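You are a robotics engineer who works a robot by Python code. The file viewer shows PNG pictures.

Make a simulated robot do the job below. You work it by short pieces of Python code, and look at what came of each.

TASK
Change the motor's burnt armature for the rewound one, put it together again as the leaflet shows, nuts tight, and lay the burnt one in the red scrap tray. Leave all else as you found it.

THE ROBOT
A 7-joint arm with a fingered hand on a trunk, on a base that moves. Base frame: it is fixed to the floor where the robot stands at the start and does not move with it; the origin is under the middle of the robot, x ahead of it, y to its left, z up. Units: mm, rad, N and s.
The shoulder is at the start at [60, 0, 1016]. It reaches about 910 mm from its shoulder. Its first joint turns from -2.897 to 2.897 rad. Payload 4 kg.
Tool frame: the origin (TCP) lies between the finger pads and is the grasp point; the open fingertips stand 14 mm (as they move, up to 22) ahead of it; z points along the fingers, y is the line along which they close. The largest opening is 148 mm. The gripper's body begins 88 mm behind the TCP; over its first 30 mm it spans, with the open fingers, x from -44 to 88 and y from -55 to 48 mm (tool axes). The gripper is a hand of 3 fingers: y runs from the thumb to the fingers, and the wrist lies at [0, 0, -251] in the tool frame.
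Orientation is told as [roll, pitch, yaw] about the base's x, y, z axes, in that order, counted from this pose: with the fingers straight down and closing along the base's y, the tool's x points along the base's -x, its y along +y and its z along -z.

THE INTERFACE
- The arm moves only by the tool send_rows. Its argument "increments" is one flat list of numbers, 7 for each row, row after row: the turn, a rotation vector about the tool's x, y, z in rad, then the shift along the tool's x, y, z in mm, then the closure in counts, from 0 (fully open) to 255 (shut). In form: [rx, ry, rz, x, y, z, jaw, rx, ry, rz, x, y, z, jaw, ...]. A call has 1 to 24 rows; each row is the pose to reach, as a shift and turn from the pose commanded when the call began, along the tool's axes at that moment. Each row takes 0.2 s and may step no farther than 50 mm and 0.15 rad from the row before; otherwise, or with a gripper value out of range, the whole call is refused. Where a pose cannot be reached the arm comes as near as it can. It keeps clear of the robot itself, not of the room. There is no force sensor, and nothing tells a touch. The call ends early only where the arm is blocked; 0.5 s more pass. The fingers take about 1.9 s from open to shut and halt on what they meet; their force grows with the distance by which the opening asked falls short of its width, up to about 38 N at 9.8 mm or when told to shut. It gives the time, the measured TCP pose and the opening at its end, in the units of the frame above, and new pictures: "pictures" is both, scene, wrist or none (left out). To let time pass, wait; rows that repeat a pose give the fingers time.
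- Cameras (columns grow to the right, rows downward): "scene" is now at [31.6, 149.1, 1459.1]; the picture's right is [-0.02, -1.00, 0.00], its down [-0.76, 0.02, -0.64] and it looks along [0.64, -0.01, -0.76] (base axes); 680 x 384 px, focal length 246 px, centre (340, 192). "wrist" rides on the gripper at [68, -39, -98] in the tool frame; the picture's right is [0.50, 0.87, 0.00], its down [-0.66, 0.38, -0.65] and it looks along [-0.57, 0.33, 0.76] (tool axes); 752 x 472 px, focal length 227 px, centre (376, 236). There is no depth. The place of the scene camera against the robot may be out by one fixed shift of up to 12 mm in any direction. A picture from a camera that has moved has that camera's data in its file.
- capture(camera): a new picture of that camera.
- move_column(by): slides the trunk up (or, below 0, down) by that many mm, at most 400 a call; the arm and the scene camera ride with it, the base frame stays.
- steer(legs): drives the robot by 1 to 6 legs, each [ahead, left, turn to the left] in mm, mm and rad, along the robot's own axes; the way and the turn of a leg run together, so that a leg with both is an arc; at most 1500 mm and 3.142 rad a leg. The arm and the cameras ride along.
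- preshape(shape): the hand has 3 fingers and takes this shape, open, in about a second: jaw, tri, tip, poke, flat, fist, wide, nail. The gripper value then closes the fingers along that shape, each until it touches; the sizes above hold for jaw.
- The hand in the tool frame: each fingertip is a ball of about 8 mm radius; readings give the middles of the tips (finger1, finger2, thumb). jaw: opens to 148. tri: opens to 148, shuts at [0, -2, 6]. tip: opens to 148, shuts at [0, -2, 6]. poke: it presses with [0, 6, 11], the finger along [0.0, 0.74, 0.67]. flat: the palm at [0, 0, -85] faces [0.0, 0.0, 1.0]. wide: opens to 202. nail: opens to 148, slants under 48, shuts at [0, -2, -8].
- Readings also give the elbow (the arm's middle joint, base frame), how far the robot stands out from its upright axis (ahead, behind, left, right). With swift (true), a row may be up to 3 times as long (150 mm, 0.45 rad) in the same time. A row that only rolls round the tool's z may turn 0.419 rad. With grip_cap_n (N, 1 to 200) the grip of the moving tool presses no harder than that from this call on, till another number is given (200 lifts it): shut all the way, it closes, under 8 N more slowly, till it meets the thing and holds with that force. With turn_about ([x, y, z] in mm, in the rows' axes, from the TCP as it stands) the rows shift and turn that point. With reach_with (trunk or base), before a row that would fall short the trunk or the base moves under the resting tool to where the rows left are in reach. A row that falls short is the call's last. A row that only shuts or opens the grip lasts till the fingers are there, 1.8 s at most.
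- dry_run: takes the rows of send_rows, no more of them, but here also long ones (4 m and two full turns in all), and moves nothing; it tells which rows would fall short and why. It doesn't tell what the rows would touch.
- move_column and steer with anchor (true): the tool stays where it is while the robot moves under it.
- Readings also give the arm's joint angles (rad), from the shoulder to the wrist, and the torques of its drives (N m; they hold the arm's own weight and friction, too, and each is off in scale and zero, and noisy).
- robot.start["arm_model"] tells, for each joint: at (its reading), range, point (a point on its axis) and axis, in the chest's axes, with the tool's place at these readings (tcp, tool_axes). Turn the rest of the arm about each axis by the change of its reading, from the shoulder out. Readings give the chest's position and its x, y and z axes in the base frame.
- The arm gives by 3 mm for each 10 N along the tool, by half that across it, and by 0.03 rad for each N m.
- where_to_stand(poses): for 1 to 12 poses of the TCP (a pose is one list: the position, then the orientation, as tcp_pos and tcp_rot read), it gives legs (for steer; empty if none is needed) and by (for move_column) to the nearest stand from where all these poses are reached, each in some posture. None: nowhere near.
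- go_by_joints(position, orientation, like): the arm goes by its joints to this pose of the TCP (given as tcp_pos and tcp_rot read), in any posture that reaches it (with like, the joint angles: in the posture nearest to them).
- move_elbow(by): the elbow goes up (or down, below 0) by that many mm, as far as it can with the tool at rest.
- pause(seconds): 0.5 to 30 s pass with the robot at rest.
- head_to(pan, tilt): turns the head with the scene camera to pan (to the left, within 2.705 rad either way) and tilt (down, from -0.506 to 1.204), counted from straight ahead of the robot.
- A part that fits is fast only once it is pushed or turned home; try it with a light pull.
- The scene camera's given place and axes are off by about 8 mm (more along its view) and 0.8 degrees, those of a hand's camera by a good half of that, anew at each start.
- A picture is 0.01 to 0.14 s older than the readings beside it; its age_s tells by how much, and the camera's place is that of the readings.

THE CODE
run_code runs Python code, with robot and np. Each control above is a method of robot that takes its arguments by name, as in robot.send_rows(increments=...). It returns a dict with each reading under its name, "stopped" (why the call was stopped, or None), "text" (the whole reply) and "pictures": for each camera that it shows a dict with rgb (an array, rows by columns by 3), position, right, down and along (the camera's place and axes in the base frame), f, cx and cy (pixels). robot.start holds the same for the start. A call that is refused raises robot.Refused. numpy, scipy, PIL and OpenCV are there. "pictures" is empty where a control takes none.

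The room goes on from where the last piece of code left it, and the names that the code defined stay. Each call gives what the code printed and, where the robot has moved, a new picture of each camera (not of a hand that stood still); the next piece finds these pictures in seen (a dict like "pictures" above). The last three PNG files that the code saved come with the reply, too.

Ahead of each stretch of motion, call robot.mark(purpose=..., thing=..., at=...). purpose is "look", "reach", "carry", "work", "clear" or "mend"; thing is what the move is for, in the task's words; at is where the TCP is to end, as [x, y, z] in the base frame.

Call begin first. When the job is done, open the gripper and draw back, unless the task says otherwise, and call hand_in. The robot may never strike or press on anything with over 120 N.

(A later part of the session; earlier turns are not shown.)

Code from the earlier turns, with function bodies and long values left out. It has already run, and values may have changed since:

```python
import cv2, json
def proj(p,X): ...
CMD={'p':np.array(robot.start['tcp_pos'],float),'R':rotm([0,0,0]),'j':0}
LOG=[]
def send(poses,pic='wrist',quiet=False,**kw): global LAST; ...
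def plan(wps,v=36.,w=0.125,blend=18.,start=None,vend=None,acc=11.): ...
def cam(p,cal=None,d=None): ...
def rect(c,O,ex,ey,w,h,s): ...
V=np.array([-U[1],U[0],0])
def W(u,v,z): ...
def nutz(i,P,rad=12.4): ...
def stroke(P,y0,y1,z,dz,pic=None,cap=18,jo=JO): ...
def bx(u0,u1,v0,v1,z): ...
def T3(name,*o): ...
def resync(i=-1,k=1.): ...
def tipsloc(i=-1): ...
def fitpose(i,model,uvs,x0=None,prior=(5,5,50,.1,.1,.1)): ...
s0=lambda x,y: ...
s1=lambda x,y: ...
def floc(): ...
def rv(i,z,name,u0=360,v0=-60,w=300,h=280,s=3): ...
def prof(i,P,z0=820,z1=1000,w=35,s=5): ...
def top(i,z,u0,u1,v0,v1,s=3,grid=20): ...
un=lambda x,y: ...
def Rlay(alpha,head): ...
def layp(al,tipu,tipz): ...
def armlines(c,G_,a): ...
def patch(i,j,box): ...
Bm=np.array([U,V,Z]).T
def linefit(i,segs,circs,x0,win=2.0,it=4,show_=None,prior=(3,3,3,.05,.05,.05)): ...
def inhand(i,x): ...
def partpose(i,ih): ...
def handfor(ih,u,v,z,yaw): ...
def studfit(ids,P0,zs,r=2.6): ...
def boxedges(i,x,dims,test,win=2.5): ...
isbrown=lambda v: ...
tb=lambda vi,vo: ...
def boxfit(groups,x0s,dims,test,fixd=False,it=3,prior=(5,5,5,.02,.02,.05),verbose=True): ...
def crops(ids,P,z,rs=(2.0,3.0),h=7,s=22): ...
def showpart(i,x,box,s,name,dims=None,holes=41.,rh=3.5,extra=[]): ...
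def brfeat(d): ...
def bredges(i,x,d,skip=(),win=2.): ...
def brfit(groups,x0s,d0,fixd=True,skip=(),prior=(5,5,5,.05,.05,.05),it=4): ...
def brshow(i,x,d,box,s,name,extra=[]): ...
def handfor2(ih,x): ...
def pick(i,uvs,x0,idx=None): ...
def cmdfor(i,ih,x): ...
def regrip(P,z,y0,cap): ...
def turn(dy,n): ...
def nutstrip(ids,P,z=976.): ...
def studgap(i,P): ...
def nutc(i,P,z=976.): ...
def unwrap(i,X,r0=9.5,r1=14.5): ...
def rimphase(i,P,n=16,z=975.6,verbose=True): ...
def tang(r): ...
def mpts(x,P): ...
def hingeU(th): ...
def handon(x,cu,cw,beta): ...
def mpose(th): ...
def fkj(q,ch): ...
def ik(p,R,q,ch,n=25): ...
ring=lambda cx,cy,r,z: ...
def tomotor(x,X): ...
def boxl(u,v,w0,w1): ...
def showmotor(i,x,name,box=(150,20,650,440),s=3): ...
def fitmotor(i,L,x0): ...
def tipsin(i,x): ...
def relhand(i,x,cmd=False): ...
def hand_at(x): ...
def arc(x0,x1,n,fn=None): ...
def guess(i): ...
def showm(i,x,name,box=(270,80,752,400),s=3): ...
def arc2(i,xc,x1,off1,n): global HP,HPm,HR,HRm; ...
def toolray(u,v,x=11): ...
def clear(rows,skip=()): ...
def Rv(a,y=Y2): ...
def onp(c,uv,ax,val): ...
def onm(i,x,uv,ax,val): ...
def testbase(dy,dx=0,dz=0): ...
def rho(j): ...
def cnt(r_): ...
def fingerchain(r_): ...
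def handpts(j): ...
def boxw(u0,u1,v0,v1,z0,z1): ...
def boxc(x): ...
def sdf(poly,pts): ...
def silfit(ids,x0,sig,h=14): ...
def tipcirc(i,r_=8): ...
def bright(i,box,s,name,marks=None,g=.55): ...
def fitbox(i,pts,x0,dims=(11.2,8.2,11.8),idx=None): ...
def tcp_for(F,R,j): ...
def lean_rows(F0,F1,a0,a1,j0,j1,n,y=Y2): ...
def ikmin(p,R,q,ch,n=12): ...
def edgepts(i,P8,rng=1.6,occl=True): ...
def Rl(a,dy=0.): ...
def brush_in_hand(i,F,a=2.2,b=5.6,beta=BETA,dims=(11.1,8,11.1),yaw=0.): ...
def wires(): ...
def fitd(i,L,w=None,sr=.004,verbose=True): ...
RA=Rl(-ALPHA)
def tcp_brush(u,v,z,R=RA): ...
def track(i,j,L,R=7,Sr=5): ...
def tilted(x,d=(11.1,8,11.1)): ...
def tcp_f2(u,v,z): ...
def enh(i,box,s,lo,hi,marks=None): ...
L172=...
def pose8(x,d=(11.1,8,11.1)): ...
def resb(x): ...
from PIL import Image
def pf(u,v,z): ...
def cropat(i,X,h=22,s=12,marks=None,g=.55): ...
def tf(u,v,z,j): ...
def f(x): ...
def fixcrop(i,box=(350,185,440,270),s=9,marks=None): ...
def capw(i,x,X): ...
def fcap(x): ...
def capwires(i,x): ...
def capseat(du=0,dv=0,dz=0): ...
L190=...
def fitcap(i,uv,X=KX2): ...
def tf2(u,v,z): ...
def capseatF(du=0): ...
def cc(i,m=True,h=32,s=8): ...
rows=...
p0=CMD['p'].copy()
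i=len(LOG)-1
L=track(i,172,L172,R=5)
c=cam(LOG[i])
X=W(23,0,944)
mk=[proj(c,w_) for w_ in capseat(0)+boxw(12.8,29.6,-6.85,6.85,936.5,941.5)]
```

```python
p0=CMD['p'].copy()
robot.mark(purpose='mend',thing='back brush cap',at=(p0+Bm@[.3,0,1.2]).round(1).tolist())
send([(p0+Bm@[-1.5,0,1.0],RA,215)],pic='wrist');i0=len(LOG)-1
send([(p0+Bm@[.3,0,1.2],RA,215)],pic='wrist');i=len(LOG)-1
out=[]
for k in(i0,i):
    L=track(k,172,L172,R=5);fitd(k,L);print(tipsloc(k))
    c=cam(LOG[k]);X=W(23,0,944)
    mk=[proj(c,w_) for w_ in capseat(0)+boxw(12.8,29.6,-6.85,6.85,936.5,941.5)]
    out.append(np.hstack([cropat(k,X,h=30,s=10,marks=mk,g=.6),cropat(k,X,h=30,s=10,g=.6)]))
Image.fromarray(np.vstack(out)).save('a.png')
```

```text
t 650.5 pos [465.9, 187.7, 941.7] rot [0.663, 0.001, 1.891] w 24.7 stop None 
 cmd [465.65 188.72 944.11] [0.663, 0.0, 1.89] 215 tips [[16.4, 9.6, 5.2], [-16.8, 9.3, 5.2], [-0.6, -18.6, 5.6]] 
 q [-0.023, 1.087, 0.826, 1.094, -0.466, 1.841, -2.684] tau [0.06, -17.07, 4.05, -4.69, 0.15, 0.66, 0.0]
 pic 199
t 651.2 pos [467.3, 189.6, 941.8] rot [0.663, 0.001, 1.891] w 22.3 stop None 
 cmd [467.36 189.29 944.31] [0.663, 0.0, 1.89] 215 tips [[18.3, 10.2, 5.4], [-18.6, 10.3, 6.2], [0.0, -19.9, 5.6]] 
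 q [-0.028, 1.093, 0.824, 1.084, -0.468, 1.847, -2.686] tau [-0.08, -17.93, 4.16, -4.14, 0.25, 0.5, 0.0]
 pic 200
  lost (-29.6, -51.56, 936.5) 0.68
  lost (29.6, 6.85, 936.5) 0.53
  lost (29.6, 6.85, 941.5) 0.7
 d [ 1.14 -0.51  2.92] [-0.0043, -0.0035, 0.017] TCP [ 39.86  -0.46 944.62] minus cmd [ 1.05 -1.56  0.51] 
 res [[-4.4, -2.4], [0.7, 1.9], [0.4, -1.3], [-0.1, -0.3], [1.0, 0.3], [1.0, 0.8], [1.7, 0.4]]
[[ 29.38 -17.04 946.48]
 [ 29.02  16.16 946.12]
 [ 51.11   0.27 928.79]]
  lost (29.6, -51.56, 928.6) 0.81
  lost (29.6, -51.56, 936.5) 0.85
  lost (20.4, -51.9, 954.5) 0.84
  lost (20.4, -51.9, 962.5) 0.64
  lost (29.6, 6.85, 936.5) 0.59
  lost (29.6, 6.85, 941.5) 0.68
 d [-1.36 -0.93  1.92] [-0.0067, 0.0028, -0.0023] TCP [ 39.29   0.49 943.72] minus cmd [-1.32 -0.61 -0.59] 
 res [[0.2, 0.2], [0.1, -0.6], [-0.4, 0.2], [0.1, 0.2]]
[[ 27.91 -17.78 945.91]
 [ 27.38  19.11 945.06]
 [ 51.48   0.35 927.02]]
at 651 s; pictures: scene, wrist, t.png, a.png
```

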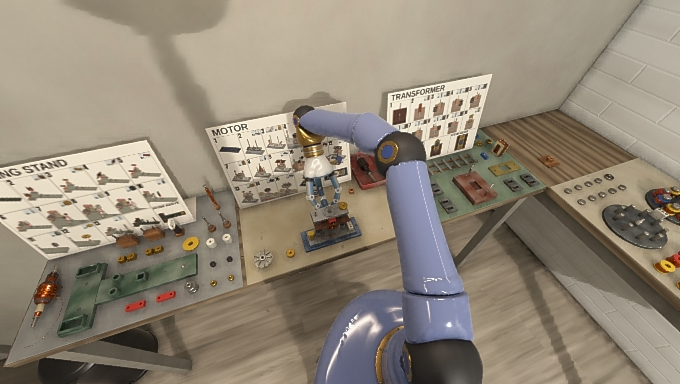

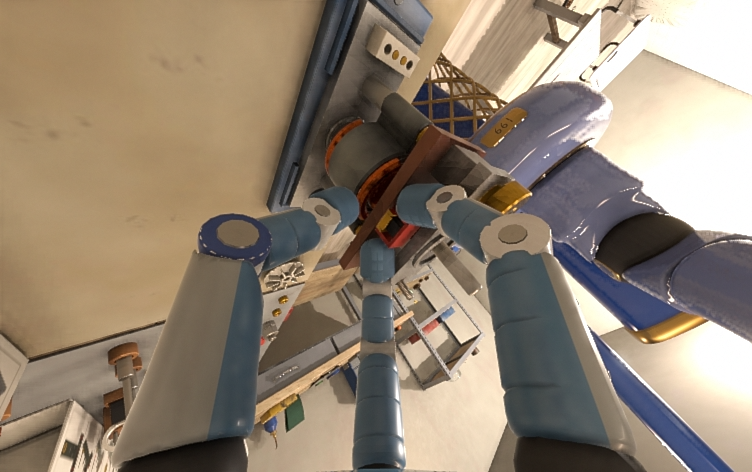

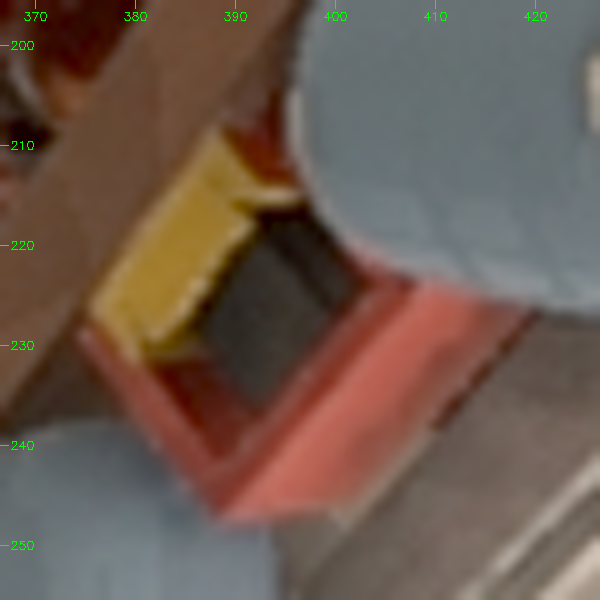

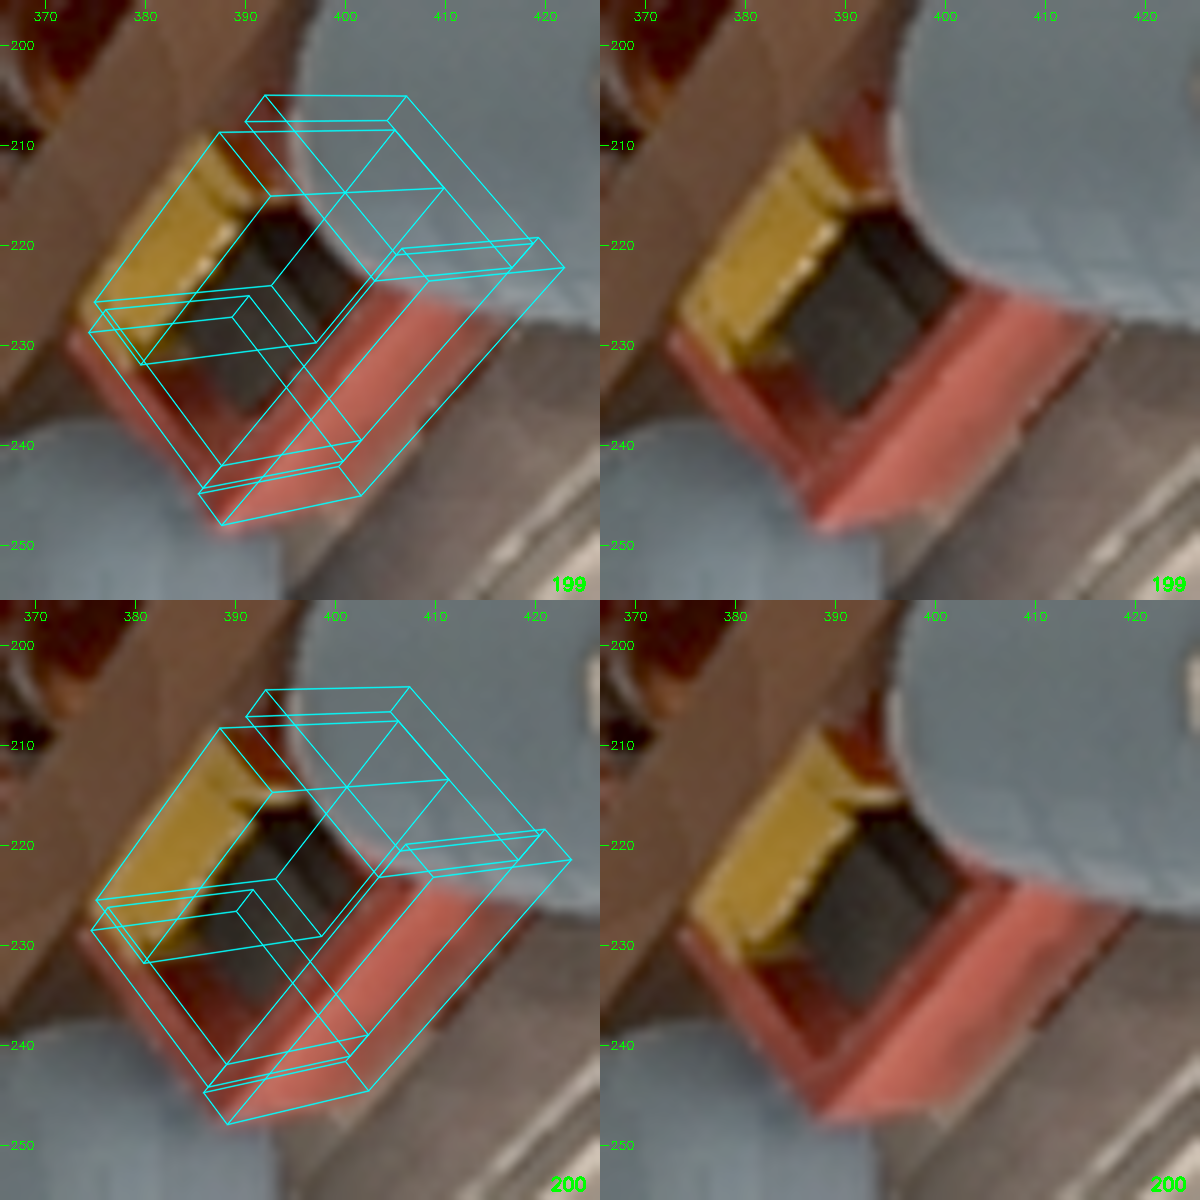

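```python
p0=CMD['p'].copy()
robot.mark(purpose='mend',thing='back brush cap',at=(p0+Bm@[-.6,0,3]).round(1).tolist())
send([(p0+Bm@[-1.2,0,.6],RA,220),(p0+Bm@[-.6,0,3],RA,220)],pic='wrist');i=len(LOG)-1
out=[]
for k in(i,):
    L=track(k,172,L172,R=5);fitd(k,L);print(tipsloc(k))
    c=cam(LOG[k]);X=W(23,0,944)
    mk=[proj(c,w_) for w_ in capseat(0)+boxw(12.8,29.6,-6.85,6.85,936.5,941.5)]
    out.append(np.hstack([cropat(k,X,h=30,s=13,marks=mk,g=.6),cropat(k,X,h=30,s=13,g=.6)]))
Image.fromarray(np.vstack(out)).save('a.png')
```

```text
t 652.1 pos [465.8, 188.5, 946.9] rot [0.663, 0.001, 1.891] w 20.3 stop None 
 cmd [466.79 189.1  947.31] [0.663, 0.0, 1.89] 220 tips [[15.8, 8.7, 6.4], [-15.8, 8.5, 6.0], [0.5, -18.1, 5.1]] 
 q [-0.024, 1.086, 0.826, 1.089, -0.464, 1.848, -2.684] tau [0.24, -18.13, 4.4, -4.09, 0.29, 0.57, -0.02]
 pic 201
  lost (29.6, -51.56, 928.6) 0.81
  lost (29.6, 6.85, 936.5) 0.6
  lost (29.6, 6.85, 941.5) 0.63
 d [-0.14 -0.83  1.07] [-0.0026, 0.0094, -0.006] TCP [ 38.74   0.02 947.97] minus cmd [-1.27 -1.08  0.67] 
 res [[-0.7, 0.9], [0.6, 1.2], [-0.3, -0.6], [-0.2, -0.2], [0.6, -0.6], [0.1, -0.9], [-0.1, 0.3]]
[[ 27.87 -15.73 948.44]
 [ 28.43  15.87 948.52]
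 [ 49.72  -0.59 932.71]]
at 652 s; pictures: scene, wrist, t.png, a.png
```

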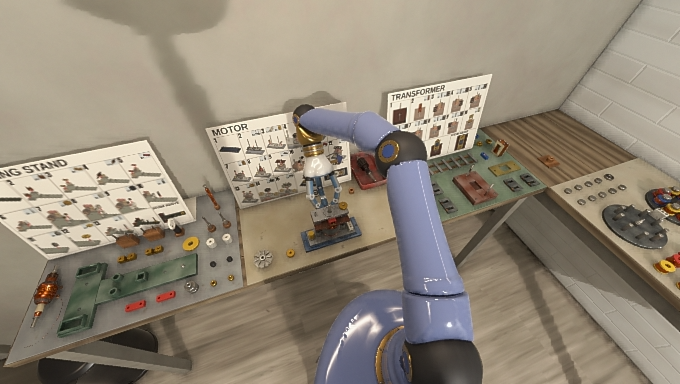

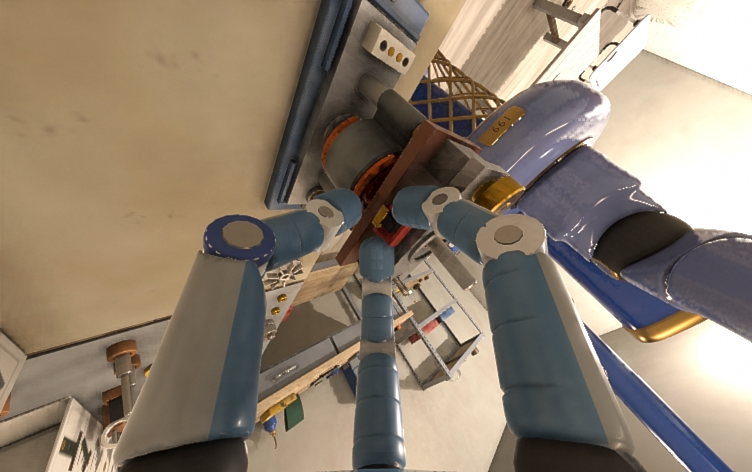

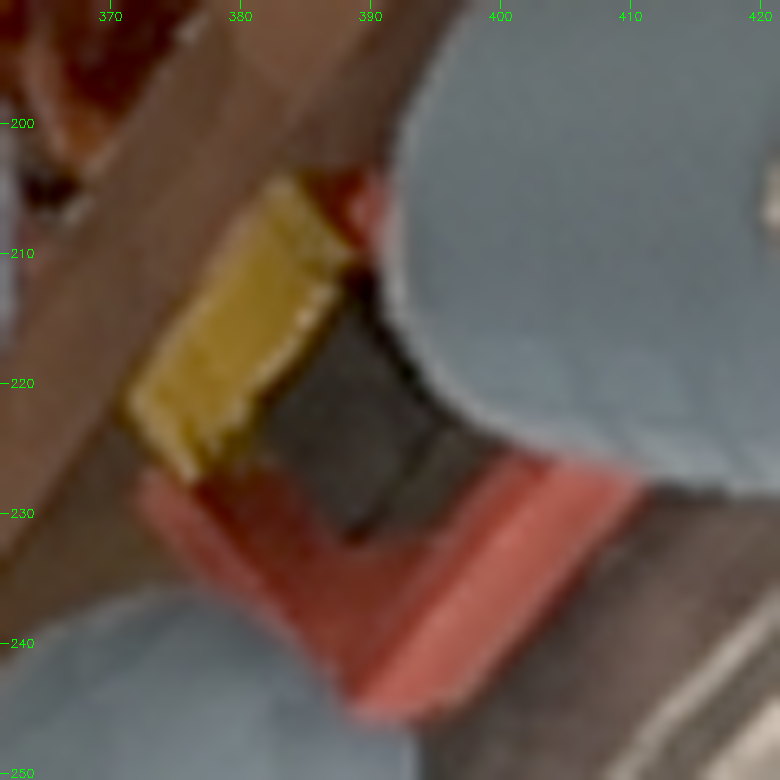

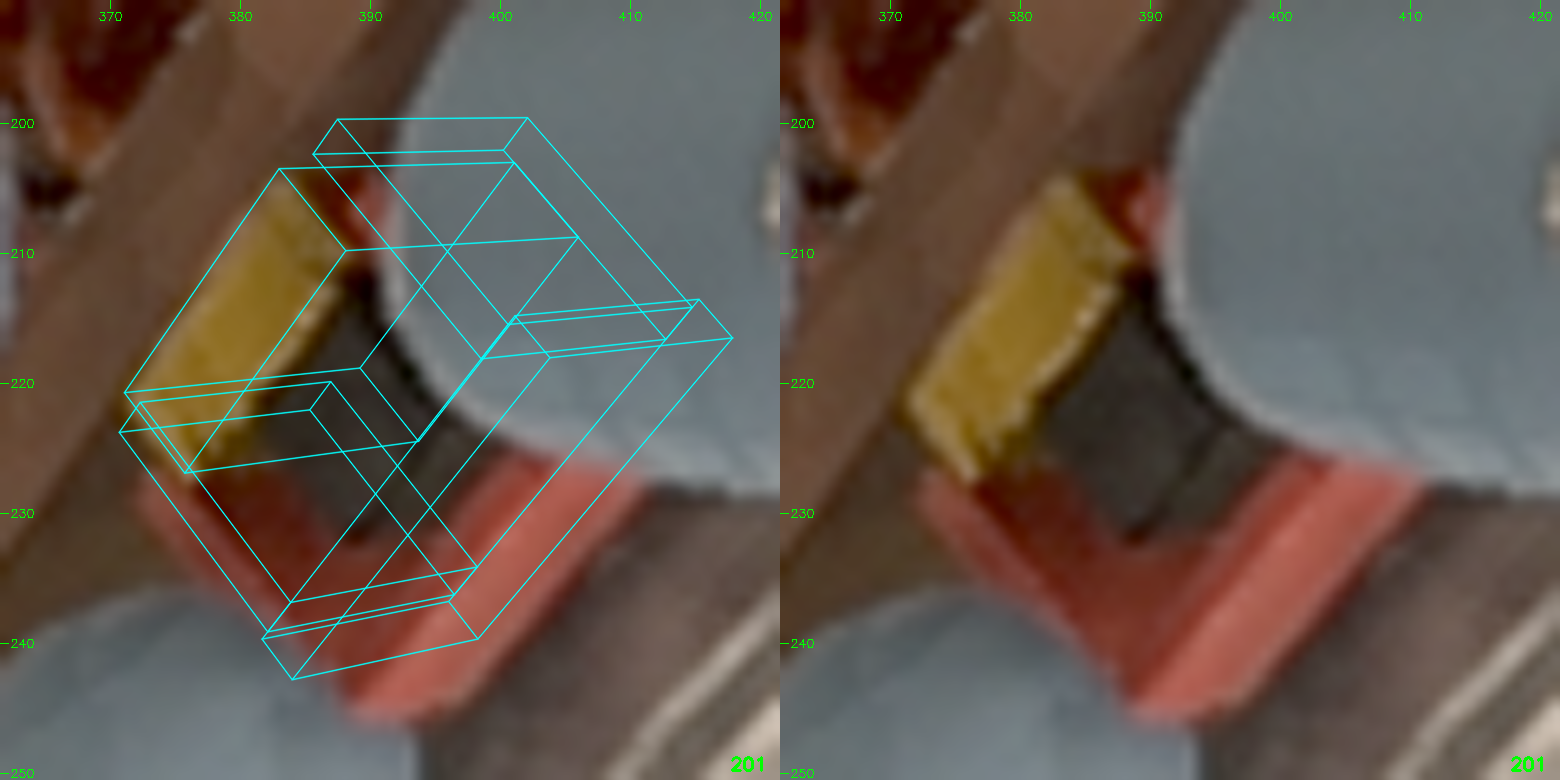

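```python
p0=CMD['p'].copy()
robot.mark(purpose='mend',thing='back brush cap',at=(p0+Bm@[2,0,-4.2]).round(1).tolist())
send([(p0+Bm@[1.7,0,-.8],RA,220),(p0+Bm@[2,0,-4.2],RA,220)],pic='wrist');i=len(LOG)-1
def viewcap(k,ref=172,Lr=None,du=0):
    L=track(k,ref,Lr or L172,R=5);fitd(k,L);print(tipsloc(k))
    c=cam(LOG[k]);X=W(23,0,944)
    mk=[proj(c,w_) for w_ in capseat(du)+boxw(12.8,29.6,-6.85,6.85,936.5,941.5)]
    Image.fromarray(np.hstack([cropat(k,X,h=30,s=13,marks=mk,g=.6),cropat(k,X,h=30,s=13,g=.6)])).save('a.png')
viewcap(i)
```

```text
t 653.0 pos [467.1, 188.5, 943.3] rot [0.663, 0.001, 1.891] w 20.5 stop None 
 cmd [468.69 189.73 943.11] [0.663, 0.0, 1.89] 220 tips [[15.8, 8.7, 6.4], [-16.0, 9.8, 5.3], [0.5, -18.1, 5.1]] 
 q [-0.03, 1.096, 0.822, 1.077, -0.469, 1.848, -2.688] tau [-0.4, -16.38, 3.84, -3.87, 0.26, 0.2, -0.03]
 pic 202
  lost (29.6, -6.85, 936.5) 0.31
  lost (29.6, 6.85, 936.5) 0.51
  lost (29.6, 6.85, 941.5) 0.51
 d [ 1.57 -0.85  0.81] [-0.0068, 0.0145, 0.0029] TCP [ 41.69  -0.42 944.11] minus cmd [-0.32 -1.52  1.  ] 
 res [[-3.2, -1.4], [0.1, 1.5], [0.8, 2.1], [0.4, -1.2], [-0.0, -0.5], [1.5, 0.0], [0.6, -0.5]]
[[ 30.96 -16.26 944.7 ]
 [ 30.66  15.55 946.  ]
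 [ 52.59  -0.99 928.79]]
at 653 s; pictures: scene, wrist, t.png, a.png
```

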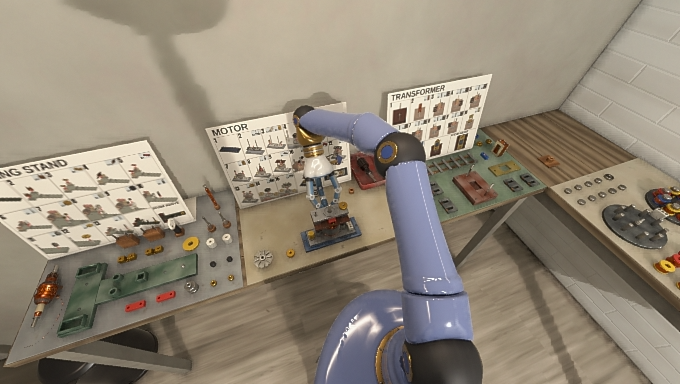

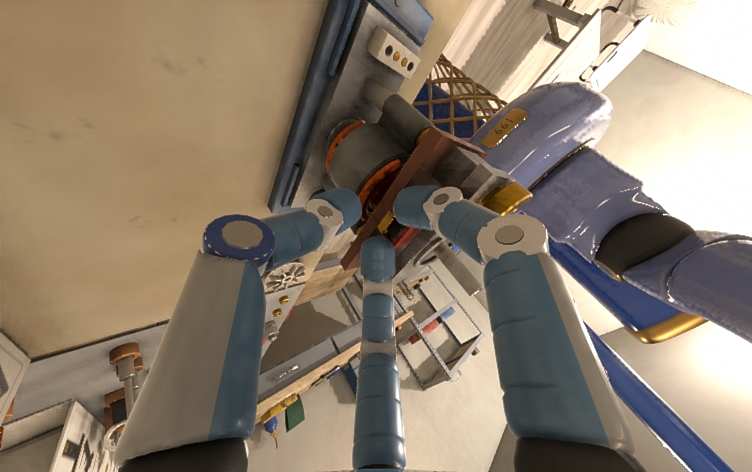

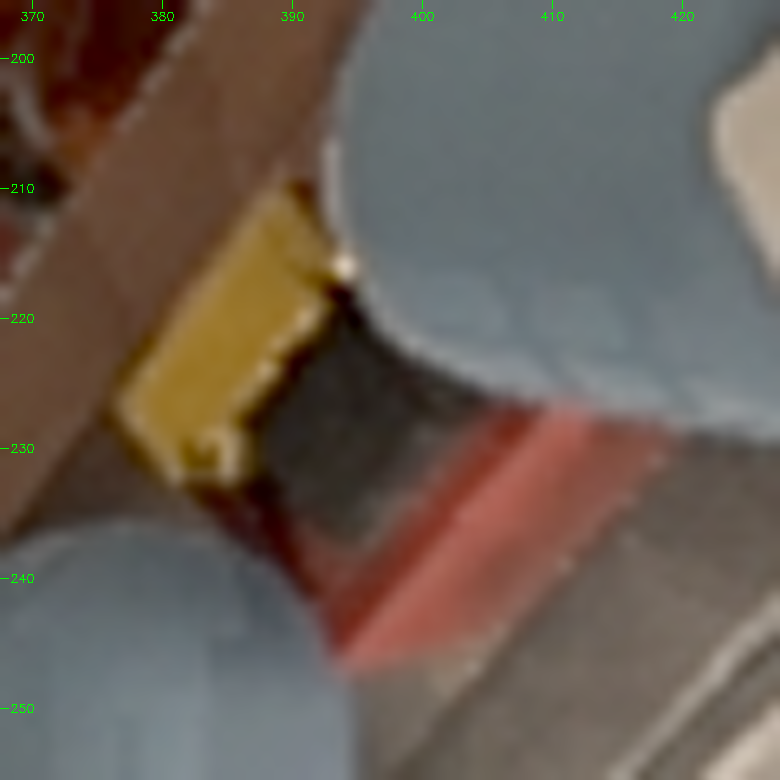

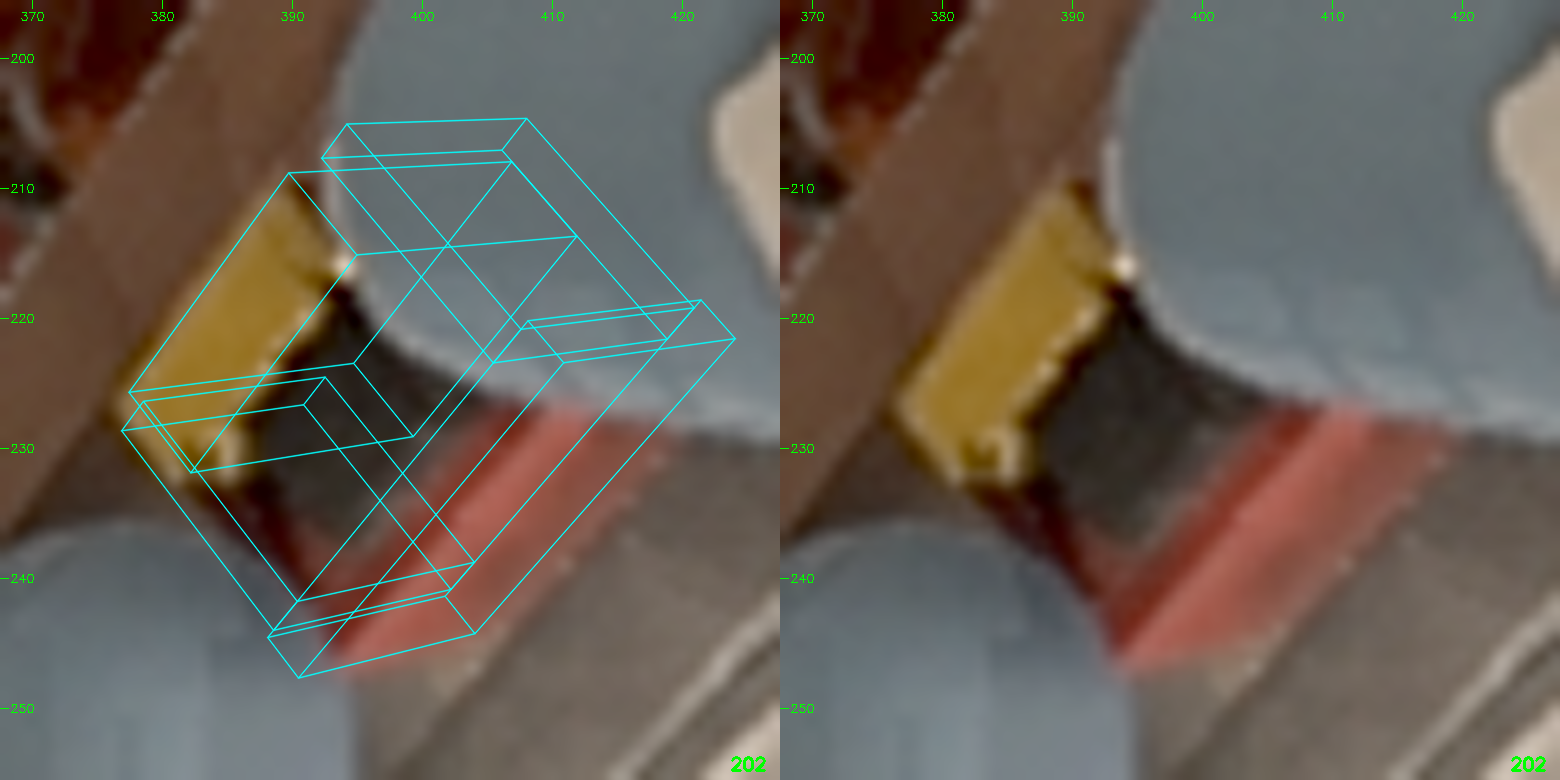

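```python
robot.mark(purpose='mend',thing='back brush cap',at=tf(26.2,0,946,204).round(1).tolist())
send([(tf(31,0,946.2,204),RA,204),(tf(28,0,946,204),RA,204),(tf(26.2,0,946,204),RA,204)],pic='wrist');i=len(LOG)-1
viewcap(i)
```

```text
t 654.1 pos [465.8, 189.9, 943.3] rot [0.663, 0.001, 1.891] w 29.5 stop None 
 cmd [466.92 189.14 943.1 ] [0.663, 0.0, 1.89] 204 tips [[20.2, 11.2, 6.1], [-20.6, 11.5, 5.6], [-0.6, -23.1, 5.4]] 
 q [-0.03, 1.093, 0.824, 1.084, -0.468, 1.845, -2.686] tau [-0.15, -17.37, 4.12, -4.78, 0.26, 0.71, 0.01]
 pic 203
  lost (29.6, -51.56, 928.6) 0.64
  lost (29.6, 6.85, 936.5) 0.49
  lost (29.6, 6.85, 941.5) 0.64
 d [ 0.48 -1.77  0.66] [-0.0084, 0.0116, -0.006] TCP [ 39.8    0.4  943.96] minus cmd [-0.35 -0.7   0.86] 
 res [[-0.5, 1.4], [0.9, 1.1], [-0.1, -0.9], [-0.7, -0.1], [0.4, -0.8], [0.1, -0.9], [-0.3, 0.2]]
[[ 27.15 -19.72 946.38]
 [ 27.42  21.08 946.57]
 [ 54.47   0.75 925.31]]
at 654 s; pictures: scene, wrist, t.png, a.png
```

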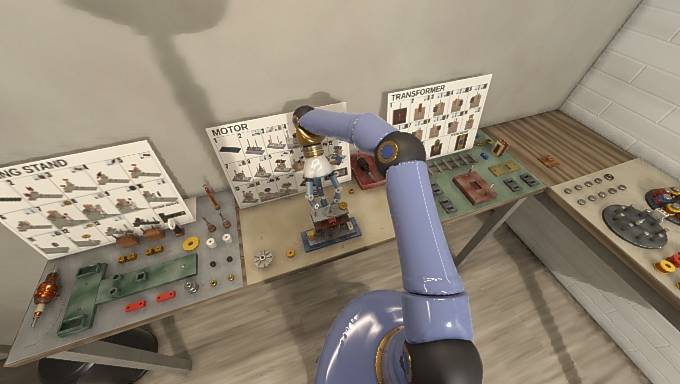

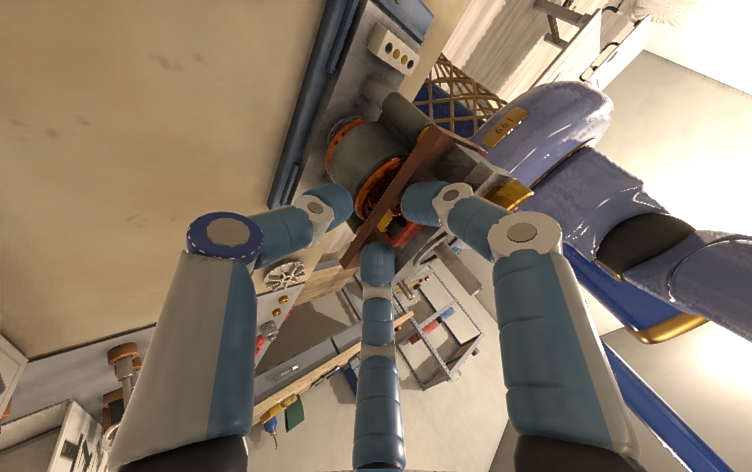

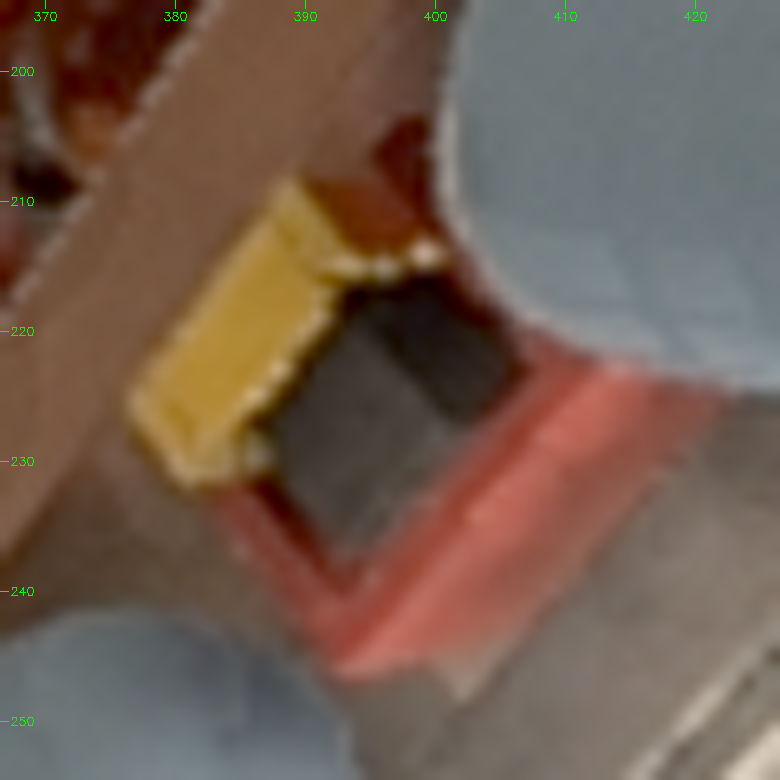

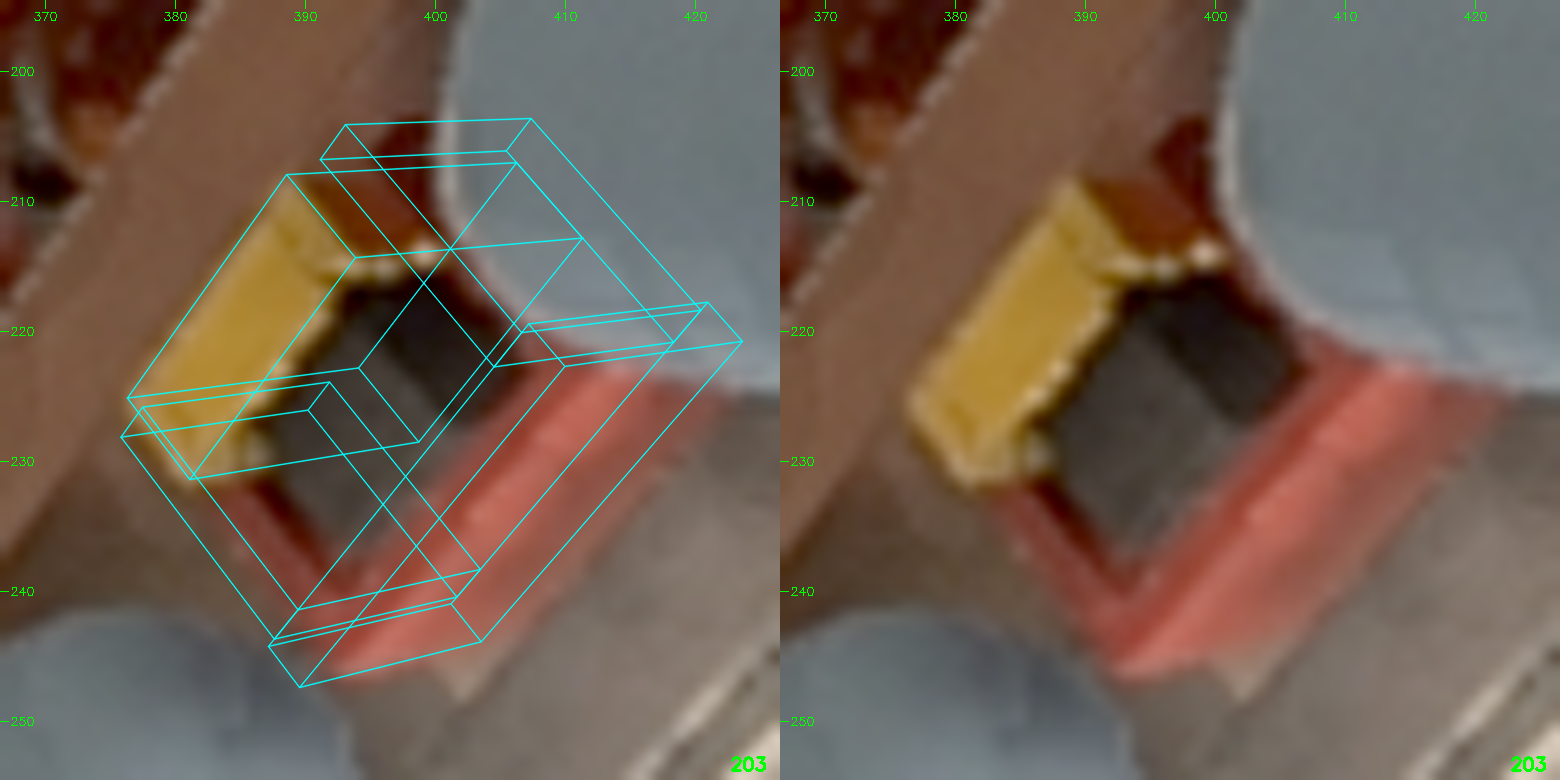

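```python
p0=CMD['p'].copy()
robot.mark(purpose='mend',thing='back brush cap',at=(p0+Bm@[5,-.4,1]).round(1).tolist())
send([(p0+Bm@[-1.7,-.4,-.2],RA,204)],pic=None,quiet=True,grip_cap_n=8)
send([(p0+Bm@[-3.5,-.4,.9],RA,218),(p0+Bm@[-.5,-.4,1],RA,218),(p0+Bm@[5,-.4,1],RA,218)],pic='wrist');i=len(LOG)-1
viewcap(i)
```

```text
t 655.8 pos [472.0, 190.1, 943.7] rot [0.663, 0.001, 1.891] w 21.5 stop None 
 cmd [471.8  190.33 944.1 ] [0.663, 0.0, 1.89] 218 tips [[14.8, 6.9, 5.9], [-14.9, 8.2, 5.5], [-0.3, -14.6, 3.9]] 
 q [-0.04, 1.103, 0.82, 1.051, -0.471, 1.864, -2.695] tau [0.25, -17.76, 3.74, -4.29, 0.17, 0.59, 0.0]
 pic 204
  lost (29.6, -51.56, 928.6) 0.83
  lost (-29.6, -51.56, 936.5) 0.61
  lost (29.6, -6.85, 936.5) 0.33
  lost (29.6, 6.85, 936.5) 0.58
  lost (29.6, 6.85, 941.5) 0.49
 d [-1.09 -0.69  1.72] [-0.0076, -0.0002, -0.0002] TCP [ 44.18  -0.27 945.42] minus cmd [-0.97 -0.97  1.32] 
 res [[-1.0, 1.0], [-0.1, -1.0], [-0.3, 0.1], [0.6, -0.3], [0.6, -0.2]]
[[ 35.12 -15.09 945.14]
 [ 34.31  14.62 946.  ]
 [ 53.29  -0.07 933.36]]
at 656 s; pictures: scene, wrist, t.png, a.png
```

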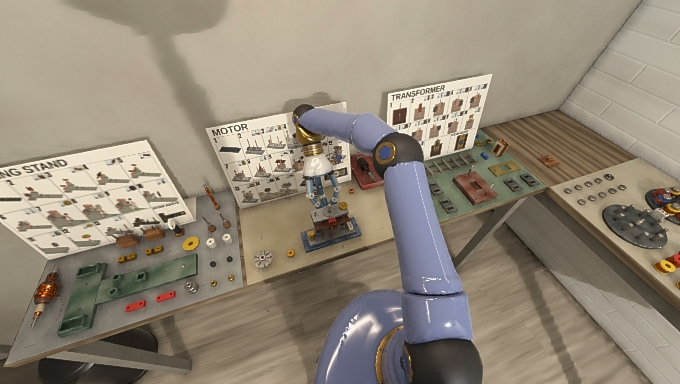

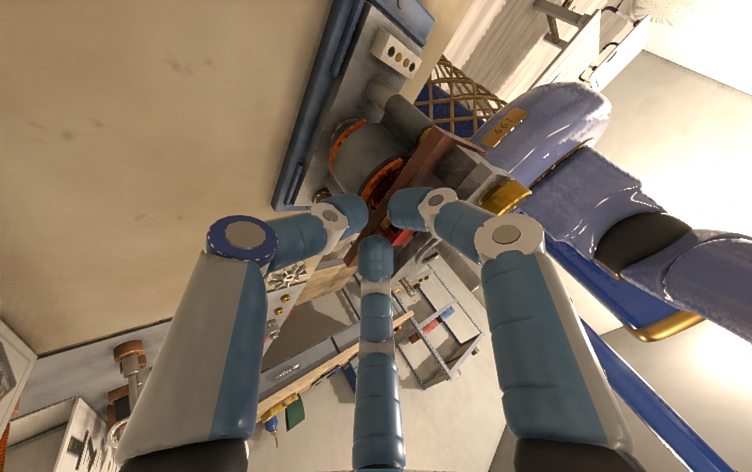

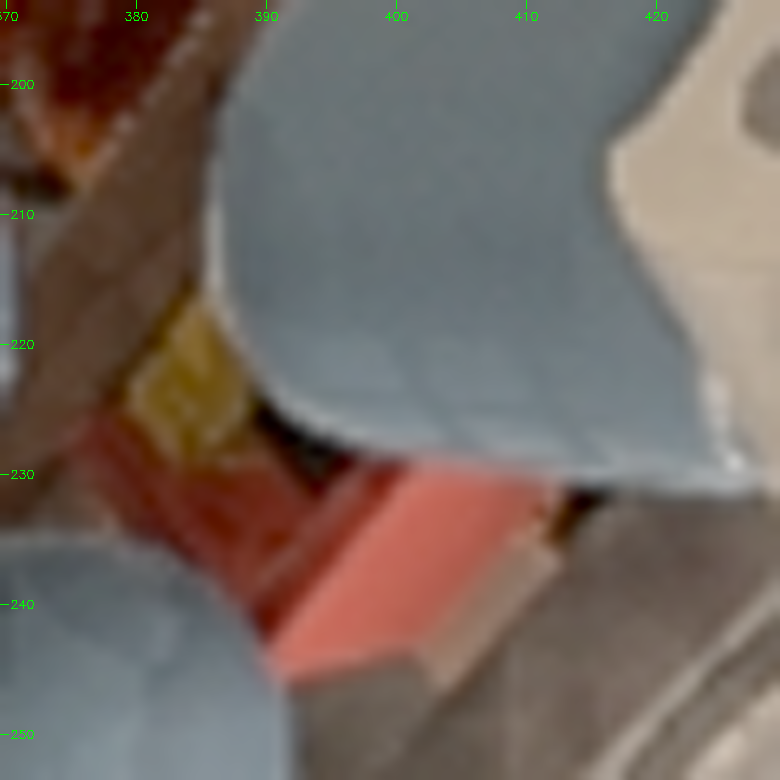

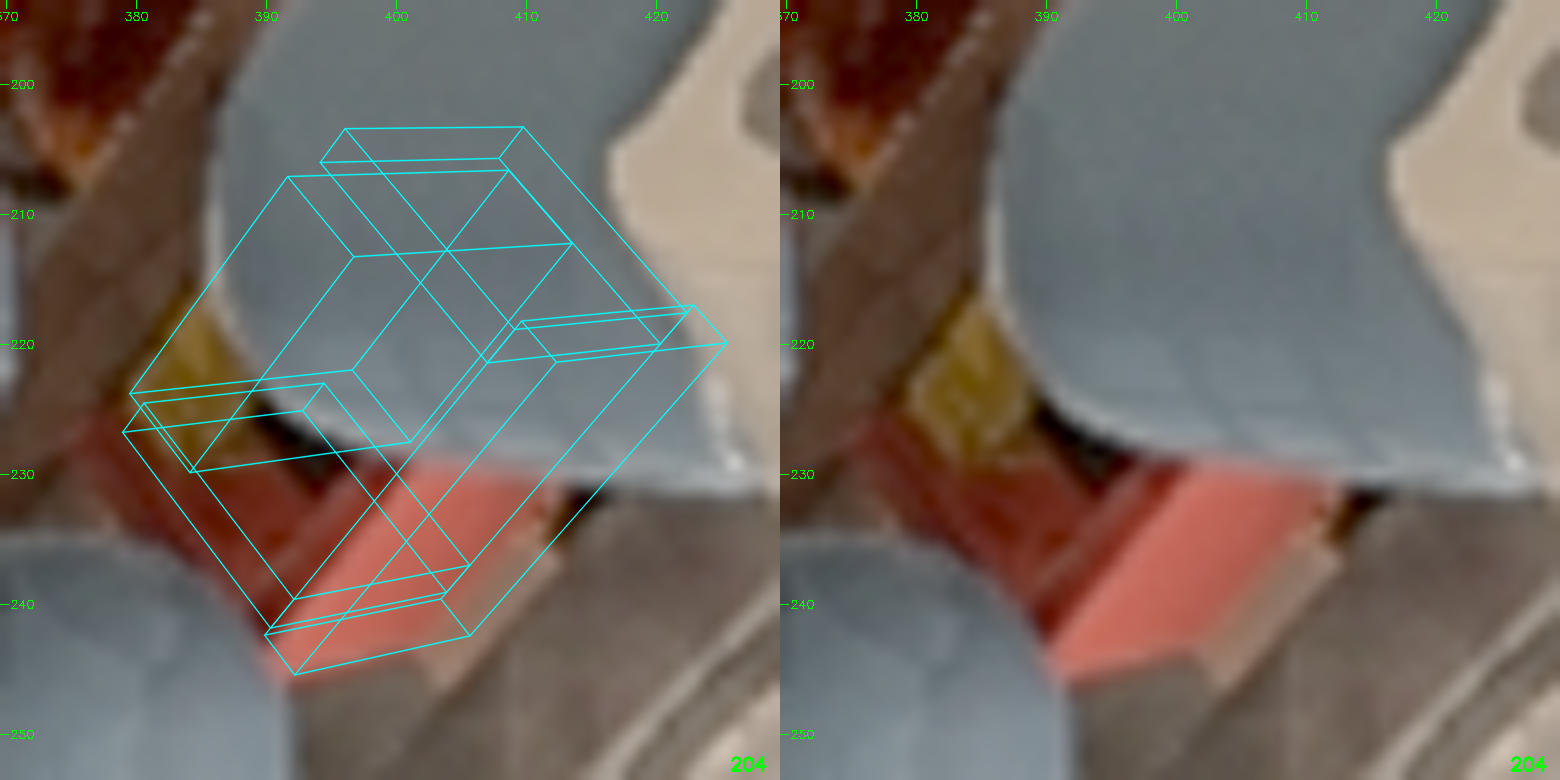

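```python
p0=CMD['p'].copy();offA=np.array([-1.6,-1.1,.7])
robot.mark(purpose='mend',thing='back brush cap',at=tf(35,0,966,214).round(1).tolist())
rows=plan([(p0+Bm@[4.5,0,.5],RA,214,5),(p0+Bm@[5,0,11],RA,214,8),(tf(35,0,966,214),RA,214,8)],v=8,blend=2.5);print(len(rows),clear(rows))
send(rows);i=len(LOG)-1
viewcap(i,190,L190)
```

```text
4 {'foot': (76.4, 0), 'body': (12.1, 0), 'plate': (4.6, 0), 'caps': (3.8, 0), 'brk': (9.2, 3), 'shaft': (26.4, 3), 'nutR': (18.0, 3), 'studL': (31.6, 3), 'capac': (72.8, 0), 'peg': (109.5, 0), 'bearing': (111.0, 0), 'mat': (94.0, 0), 'fan': (197.2, 0), 'nutL': (151.1, 0), 'leaf': (5.8, 1)}
t 657.1 pos [474.1, 190.9, 962.1] rot [0.663, 0.001, 1.89] w 22.7 stop None 
 cmd [474.72 191.72 963.73] [0.663, 0.0, 1.89] 214.0 tips [[17.5, 9.5, 7.1], [-17.1, 10.3, 5.0], [-0.2, -20.0, 5.8]] 
 q [-0.047, 1.087, 0.824, 1.012, -0.463, 1.908, -2.7] tau [0.19, -17.62, 3.97, -4.88, 0.21, 0.69, -0.01]
 pic 205
  lost (20.4, -51.9, 962.5) 0.78
  lost (29.6, 6.85, 936.5) 0.58
  lost (29.6, 6.85, 941.5) 0.59
 d [-0.72 -1.63  1.48] [-0.0, 0.0, -0.0064] TCP [ 46.79  -1.12 963.58] minus cmd [-1.56 -2.22 -0.16] 
 res [[-0.6, 0.5], [-0.1, 0.4], [-0.3, 0.5], [0.1, -0.0], [-0.5, -0.4], [1.2, -1.0]]
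[[ 34.83 -18.54 963.85]
 [ 35.7   16.06 965.96]
 [ 58.99  -1.01 946.69]]
at 657 s; pictures: scene, wrist, t.png, a.png
```

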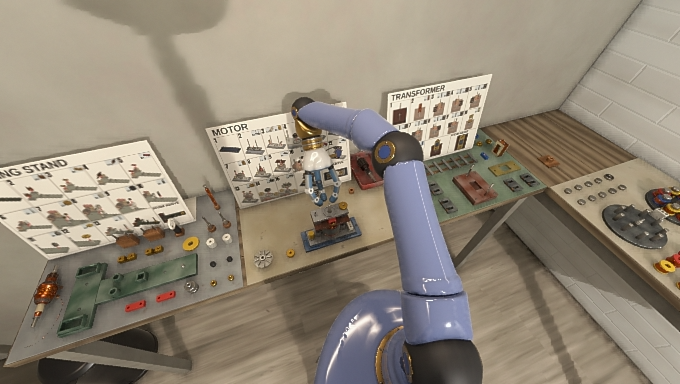

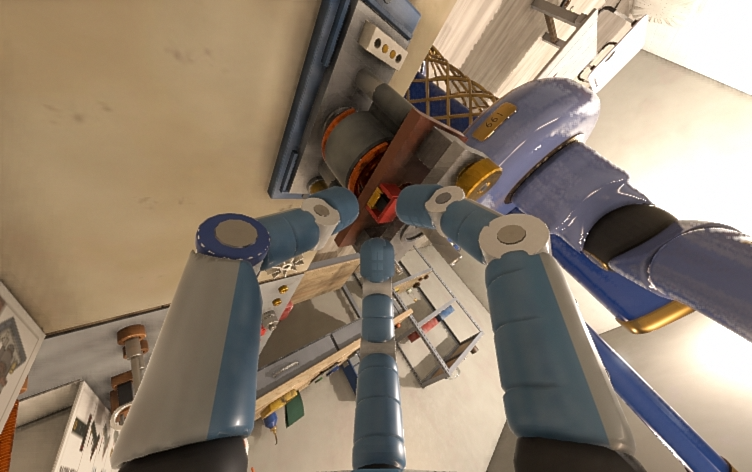

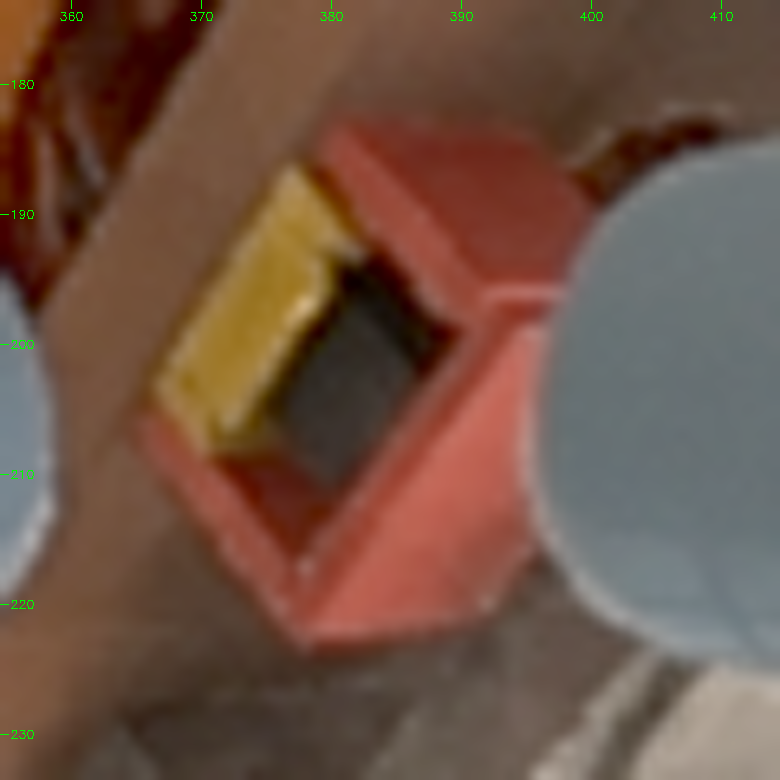

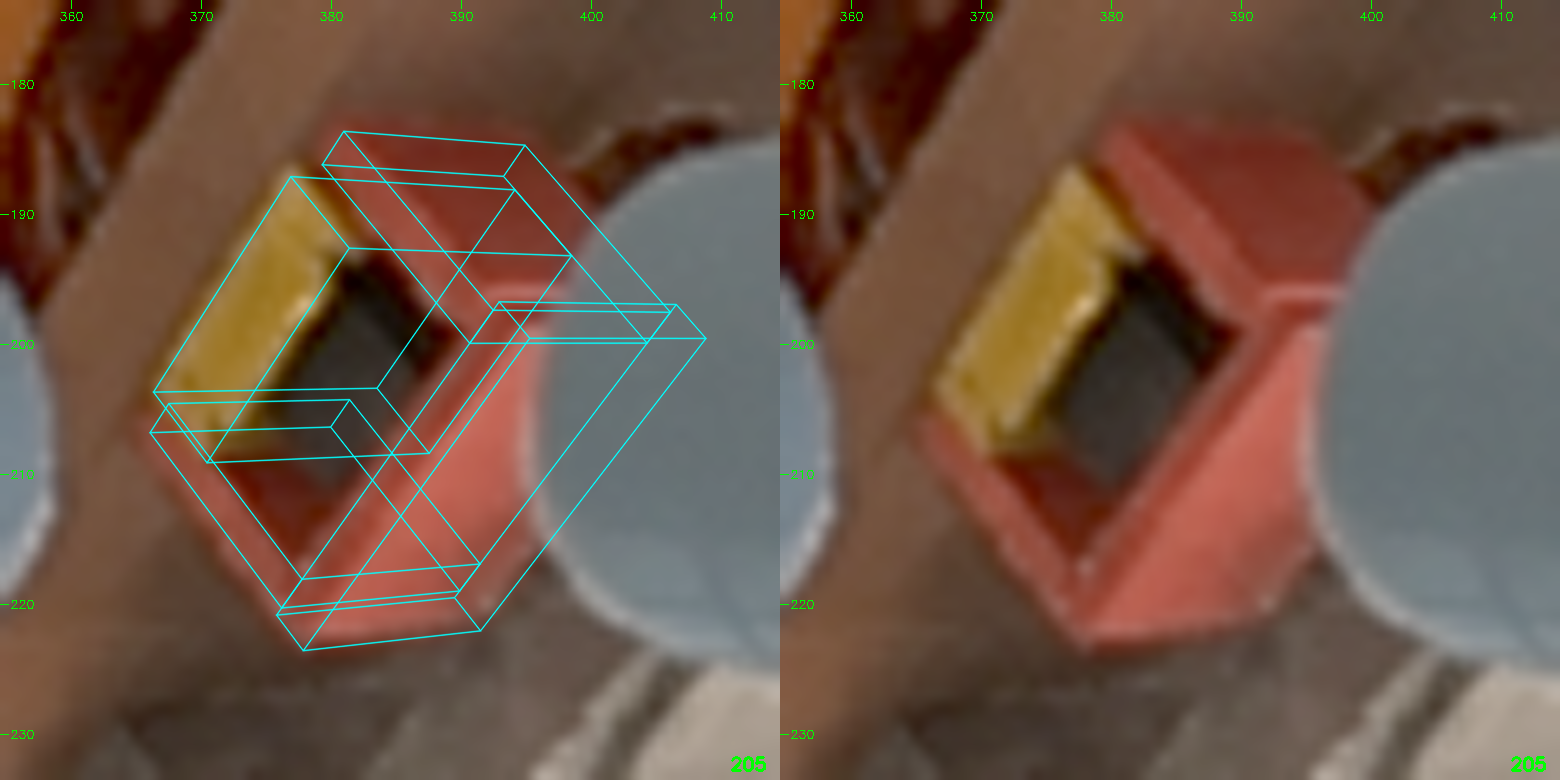

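```python
def face(i,u=28.8,s=16):
    I=rect(cam(LOG[i]),W(u,-14,955),V,np.array([0,0,-1.]),28,24,s)[0]
    I=(255*(I/255.)**.6).astype(np.uint8).copy()
    for v_ in(-9.65,-6.85,6.85,9.65): cv2.line(I,(int((v_+14)*s),0),(int((v_+14)*s),24*s),(0,255,255),1)
    for z_ in(951.2,941.5,936.5): cv2.line(I,(0,int((955-z_)*s)),(28*s,int((955-z_)*s)),(0,255,255),1)
    cv2.putText(I,str(i),(5,20),0,.7,(0,255,0),2);return I
Image.fromarray(np.vstack([np.hstack([face(i) for i in r]) for r in[(192,193,198),(200,205,204)]])).save('a.png')
```

```text
at 657 s; pictures: a.png
```

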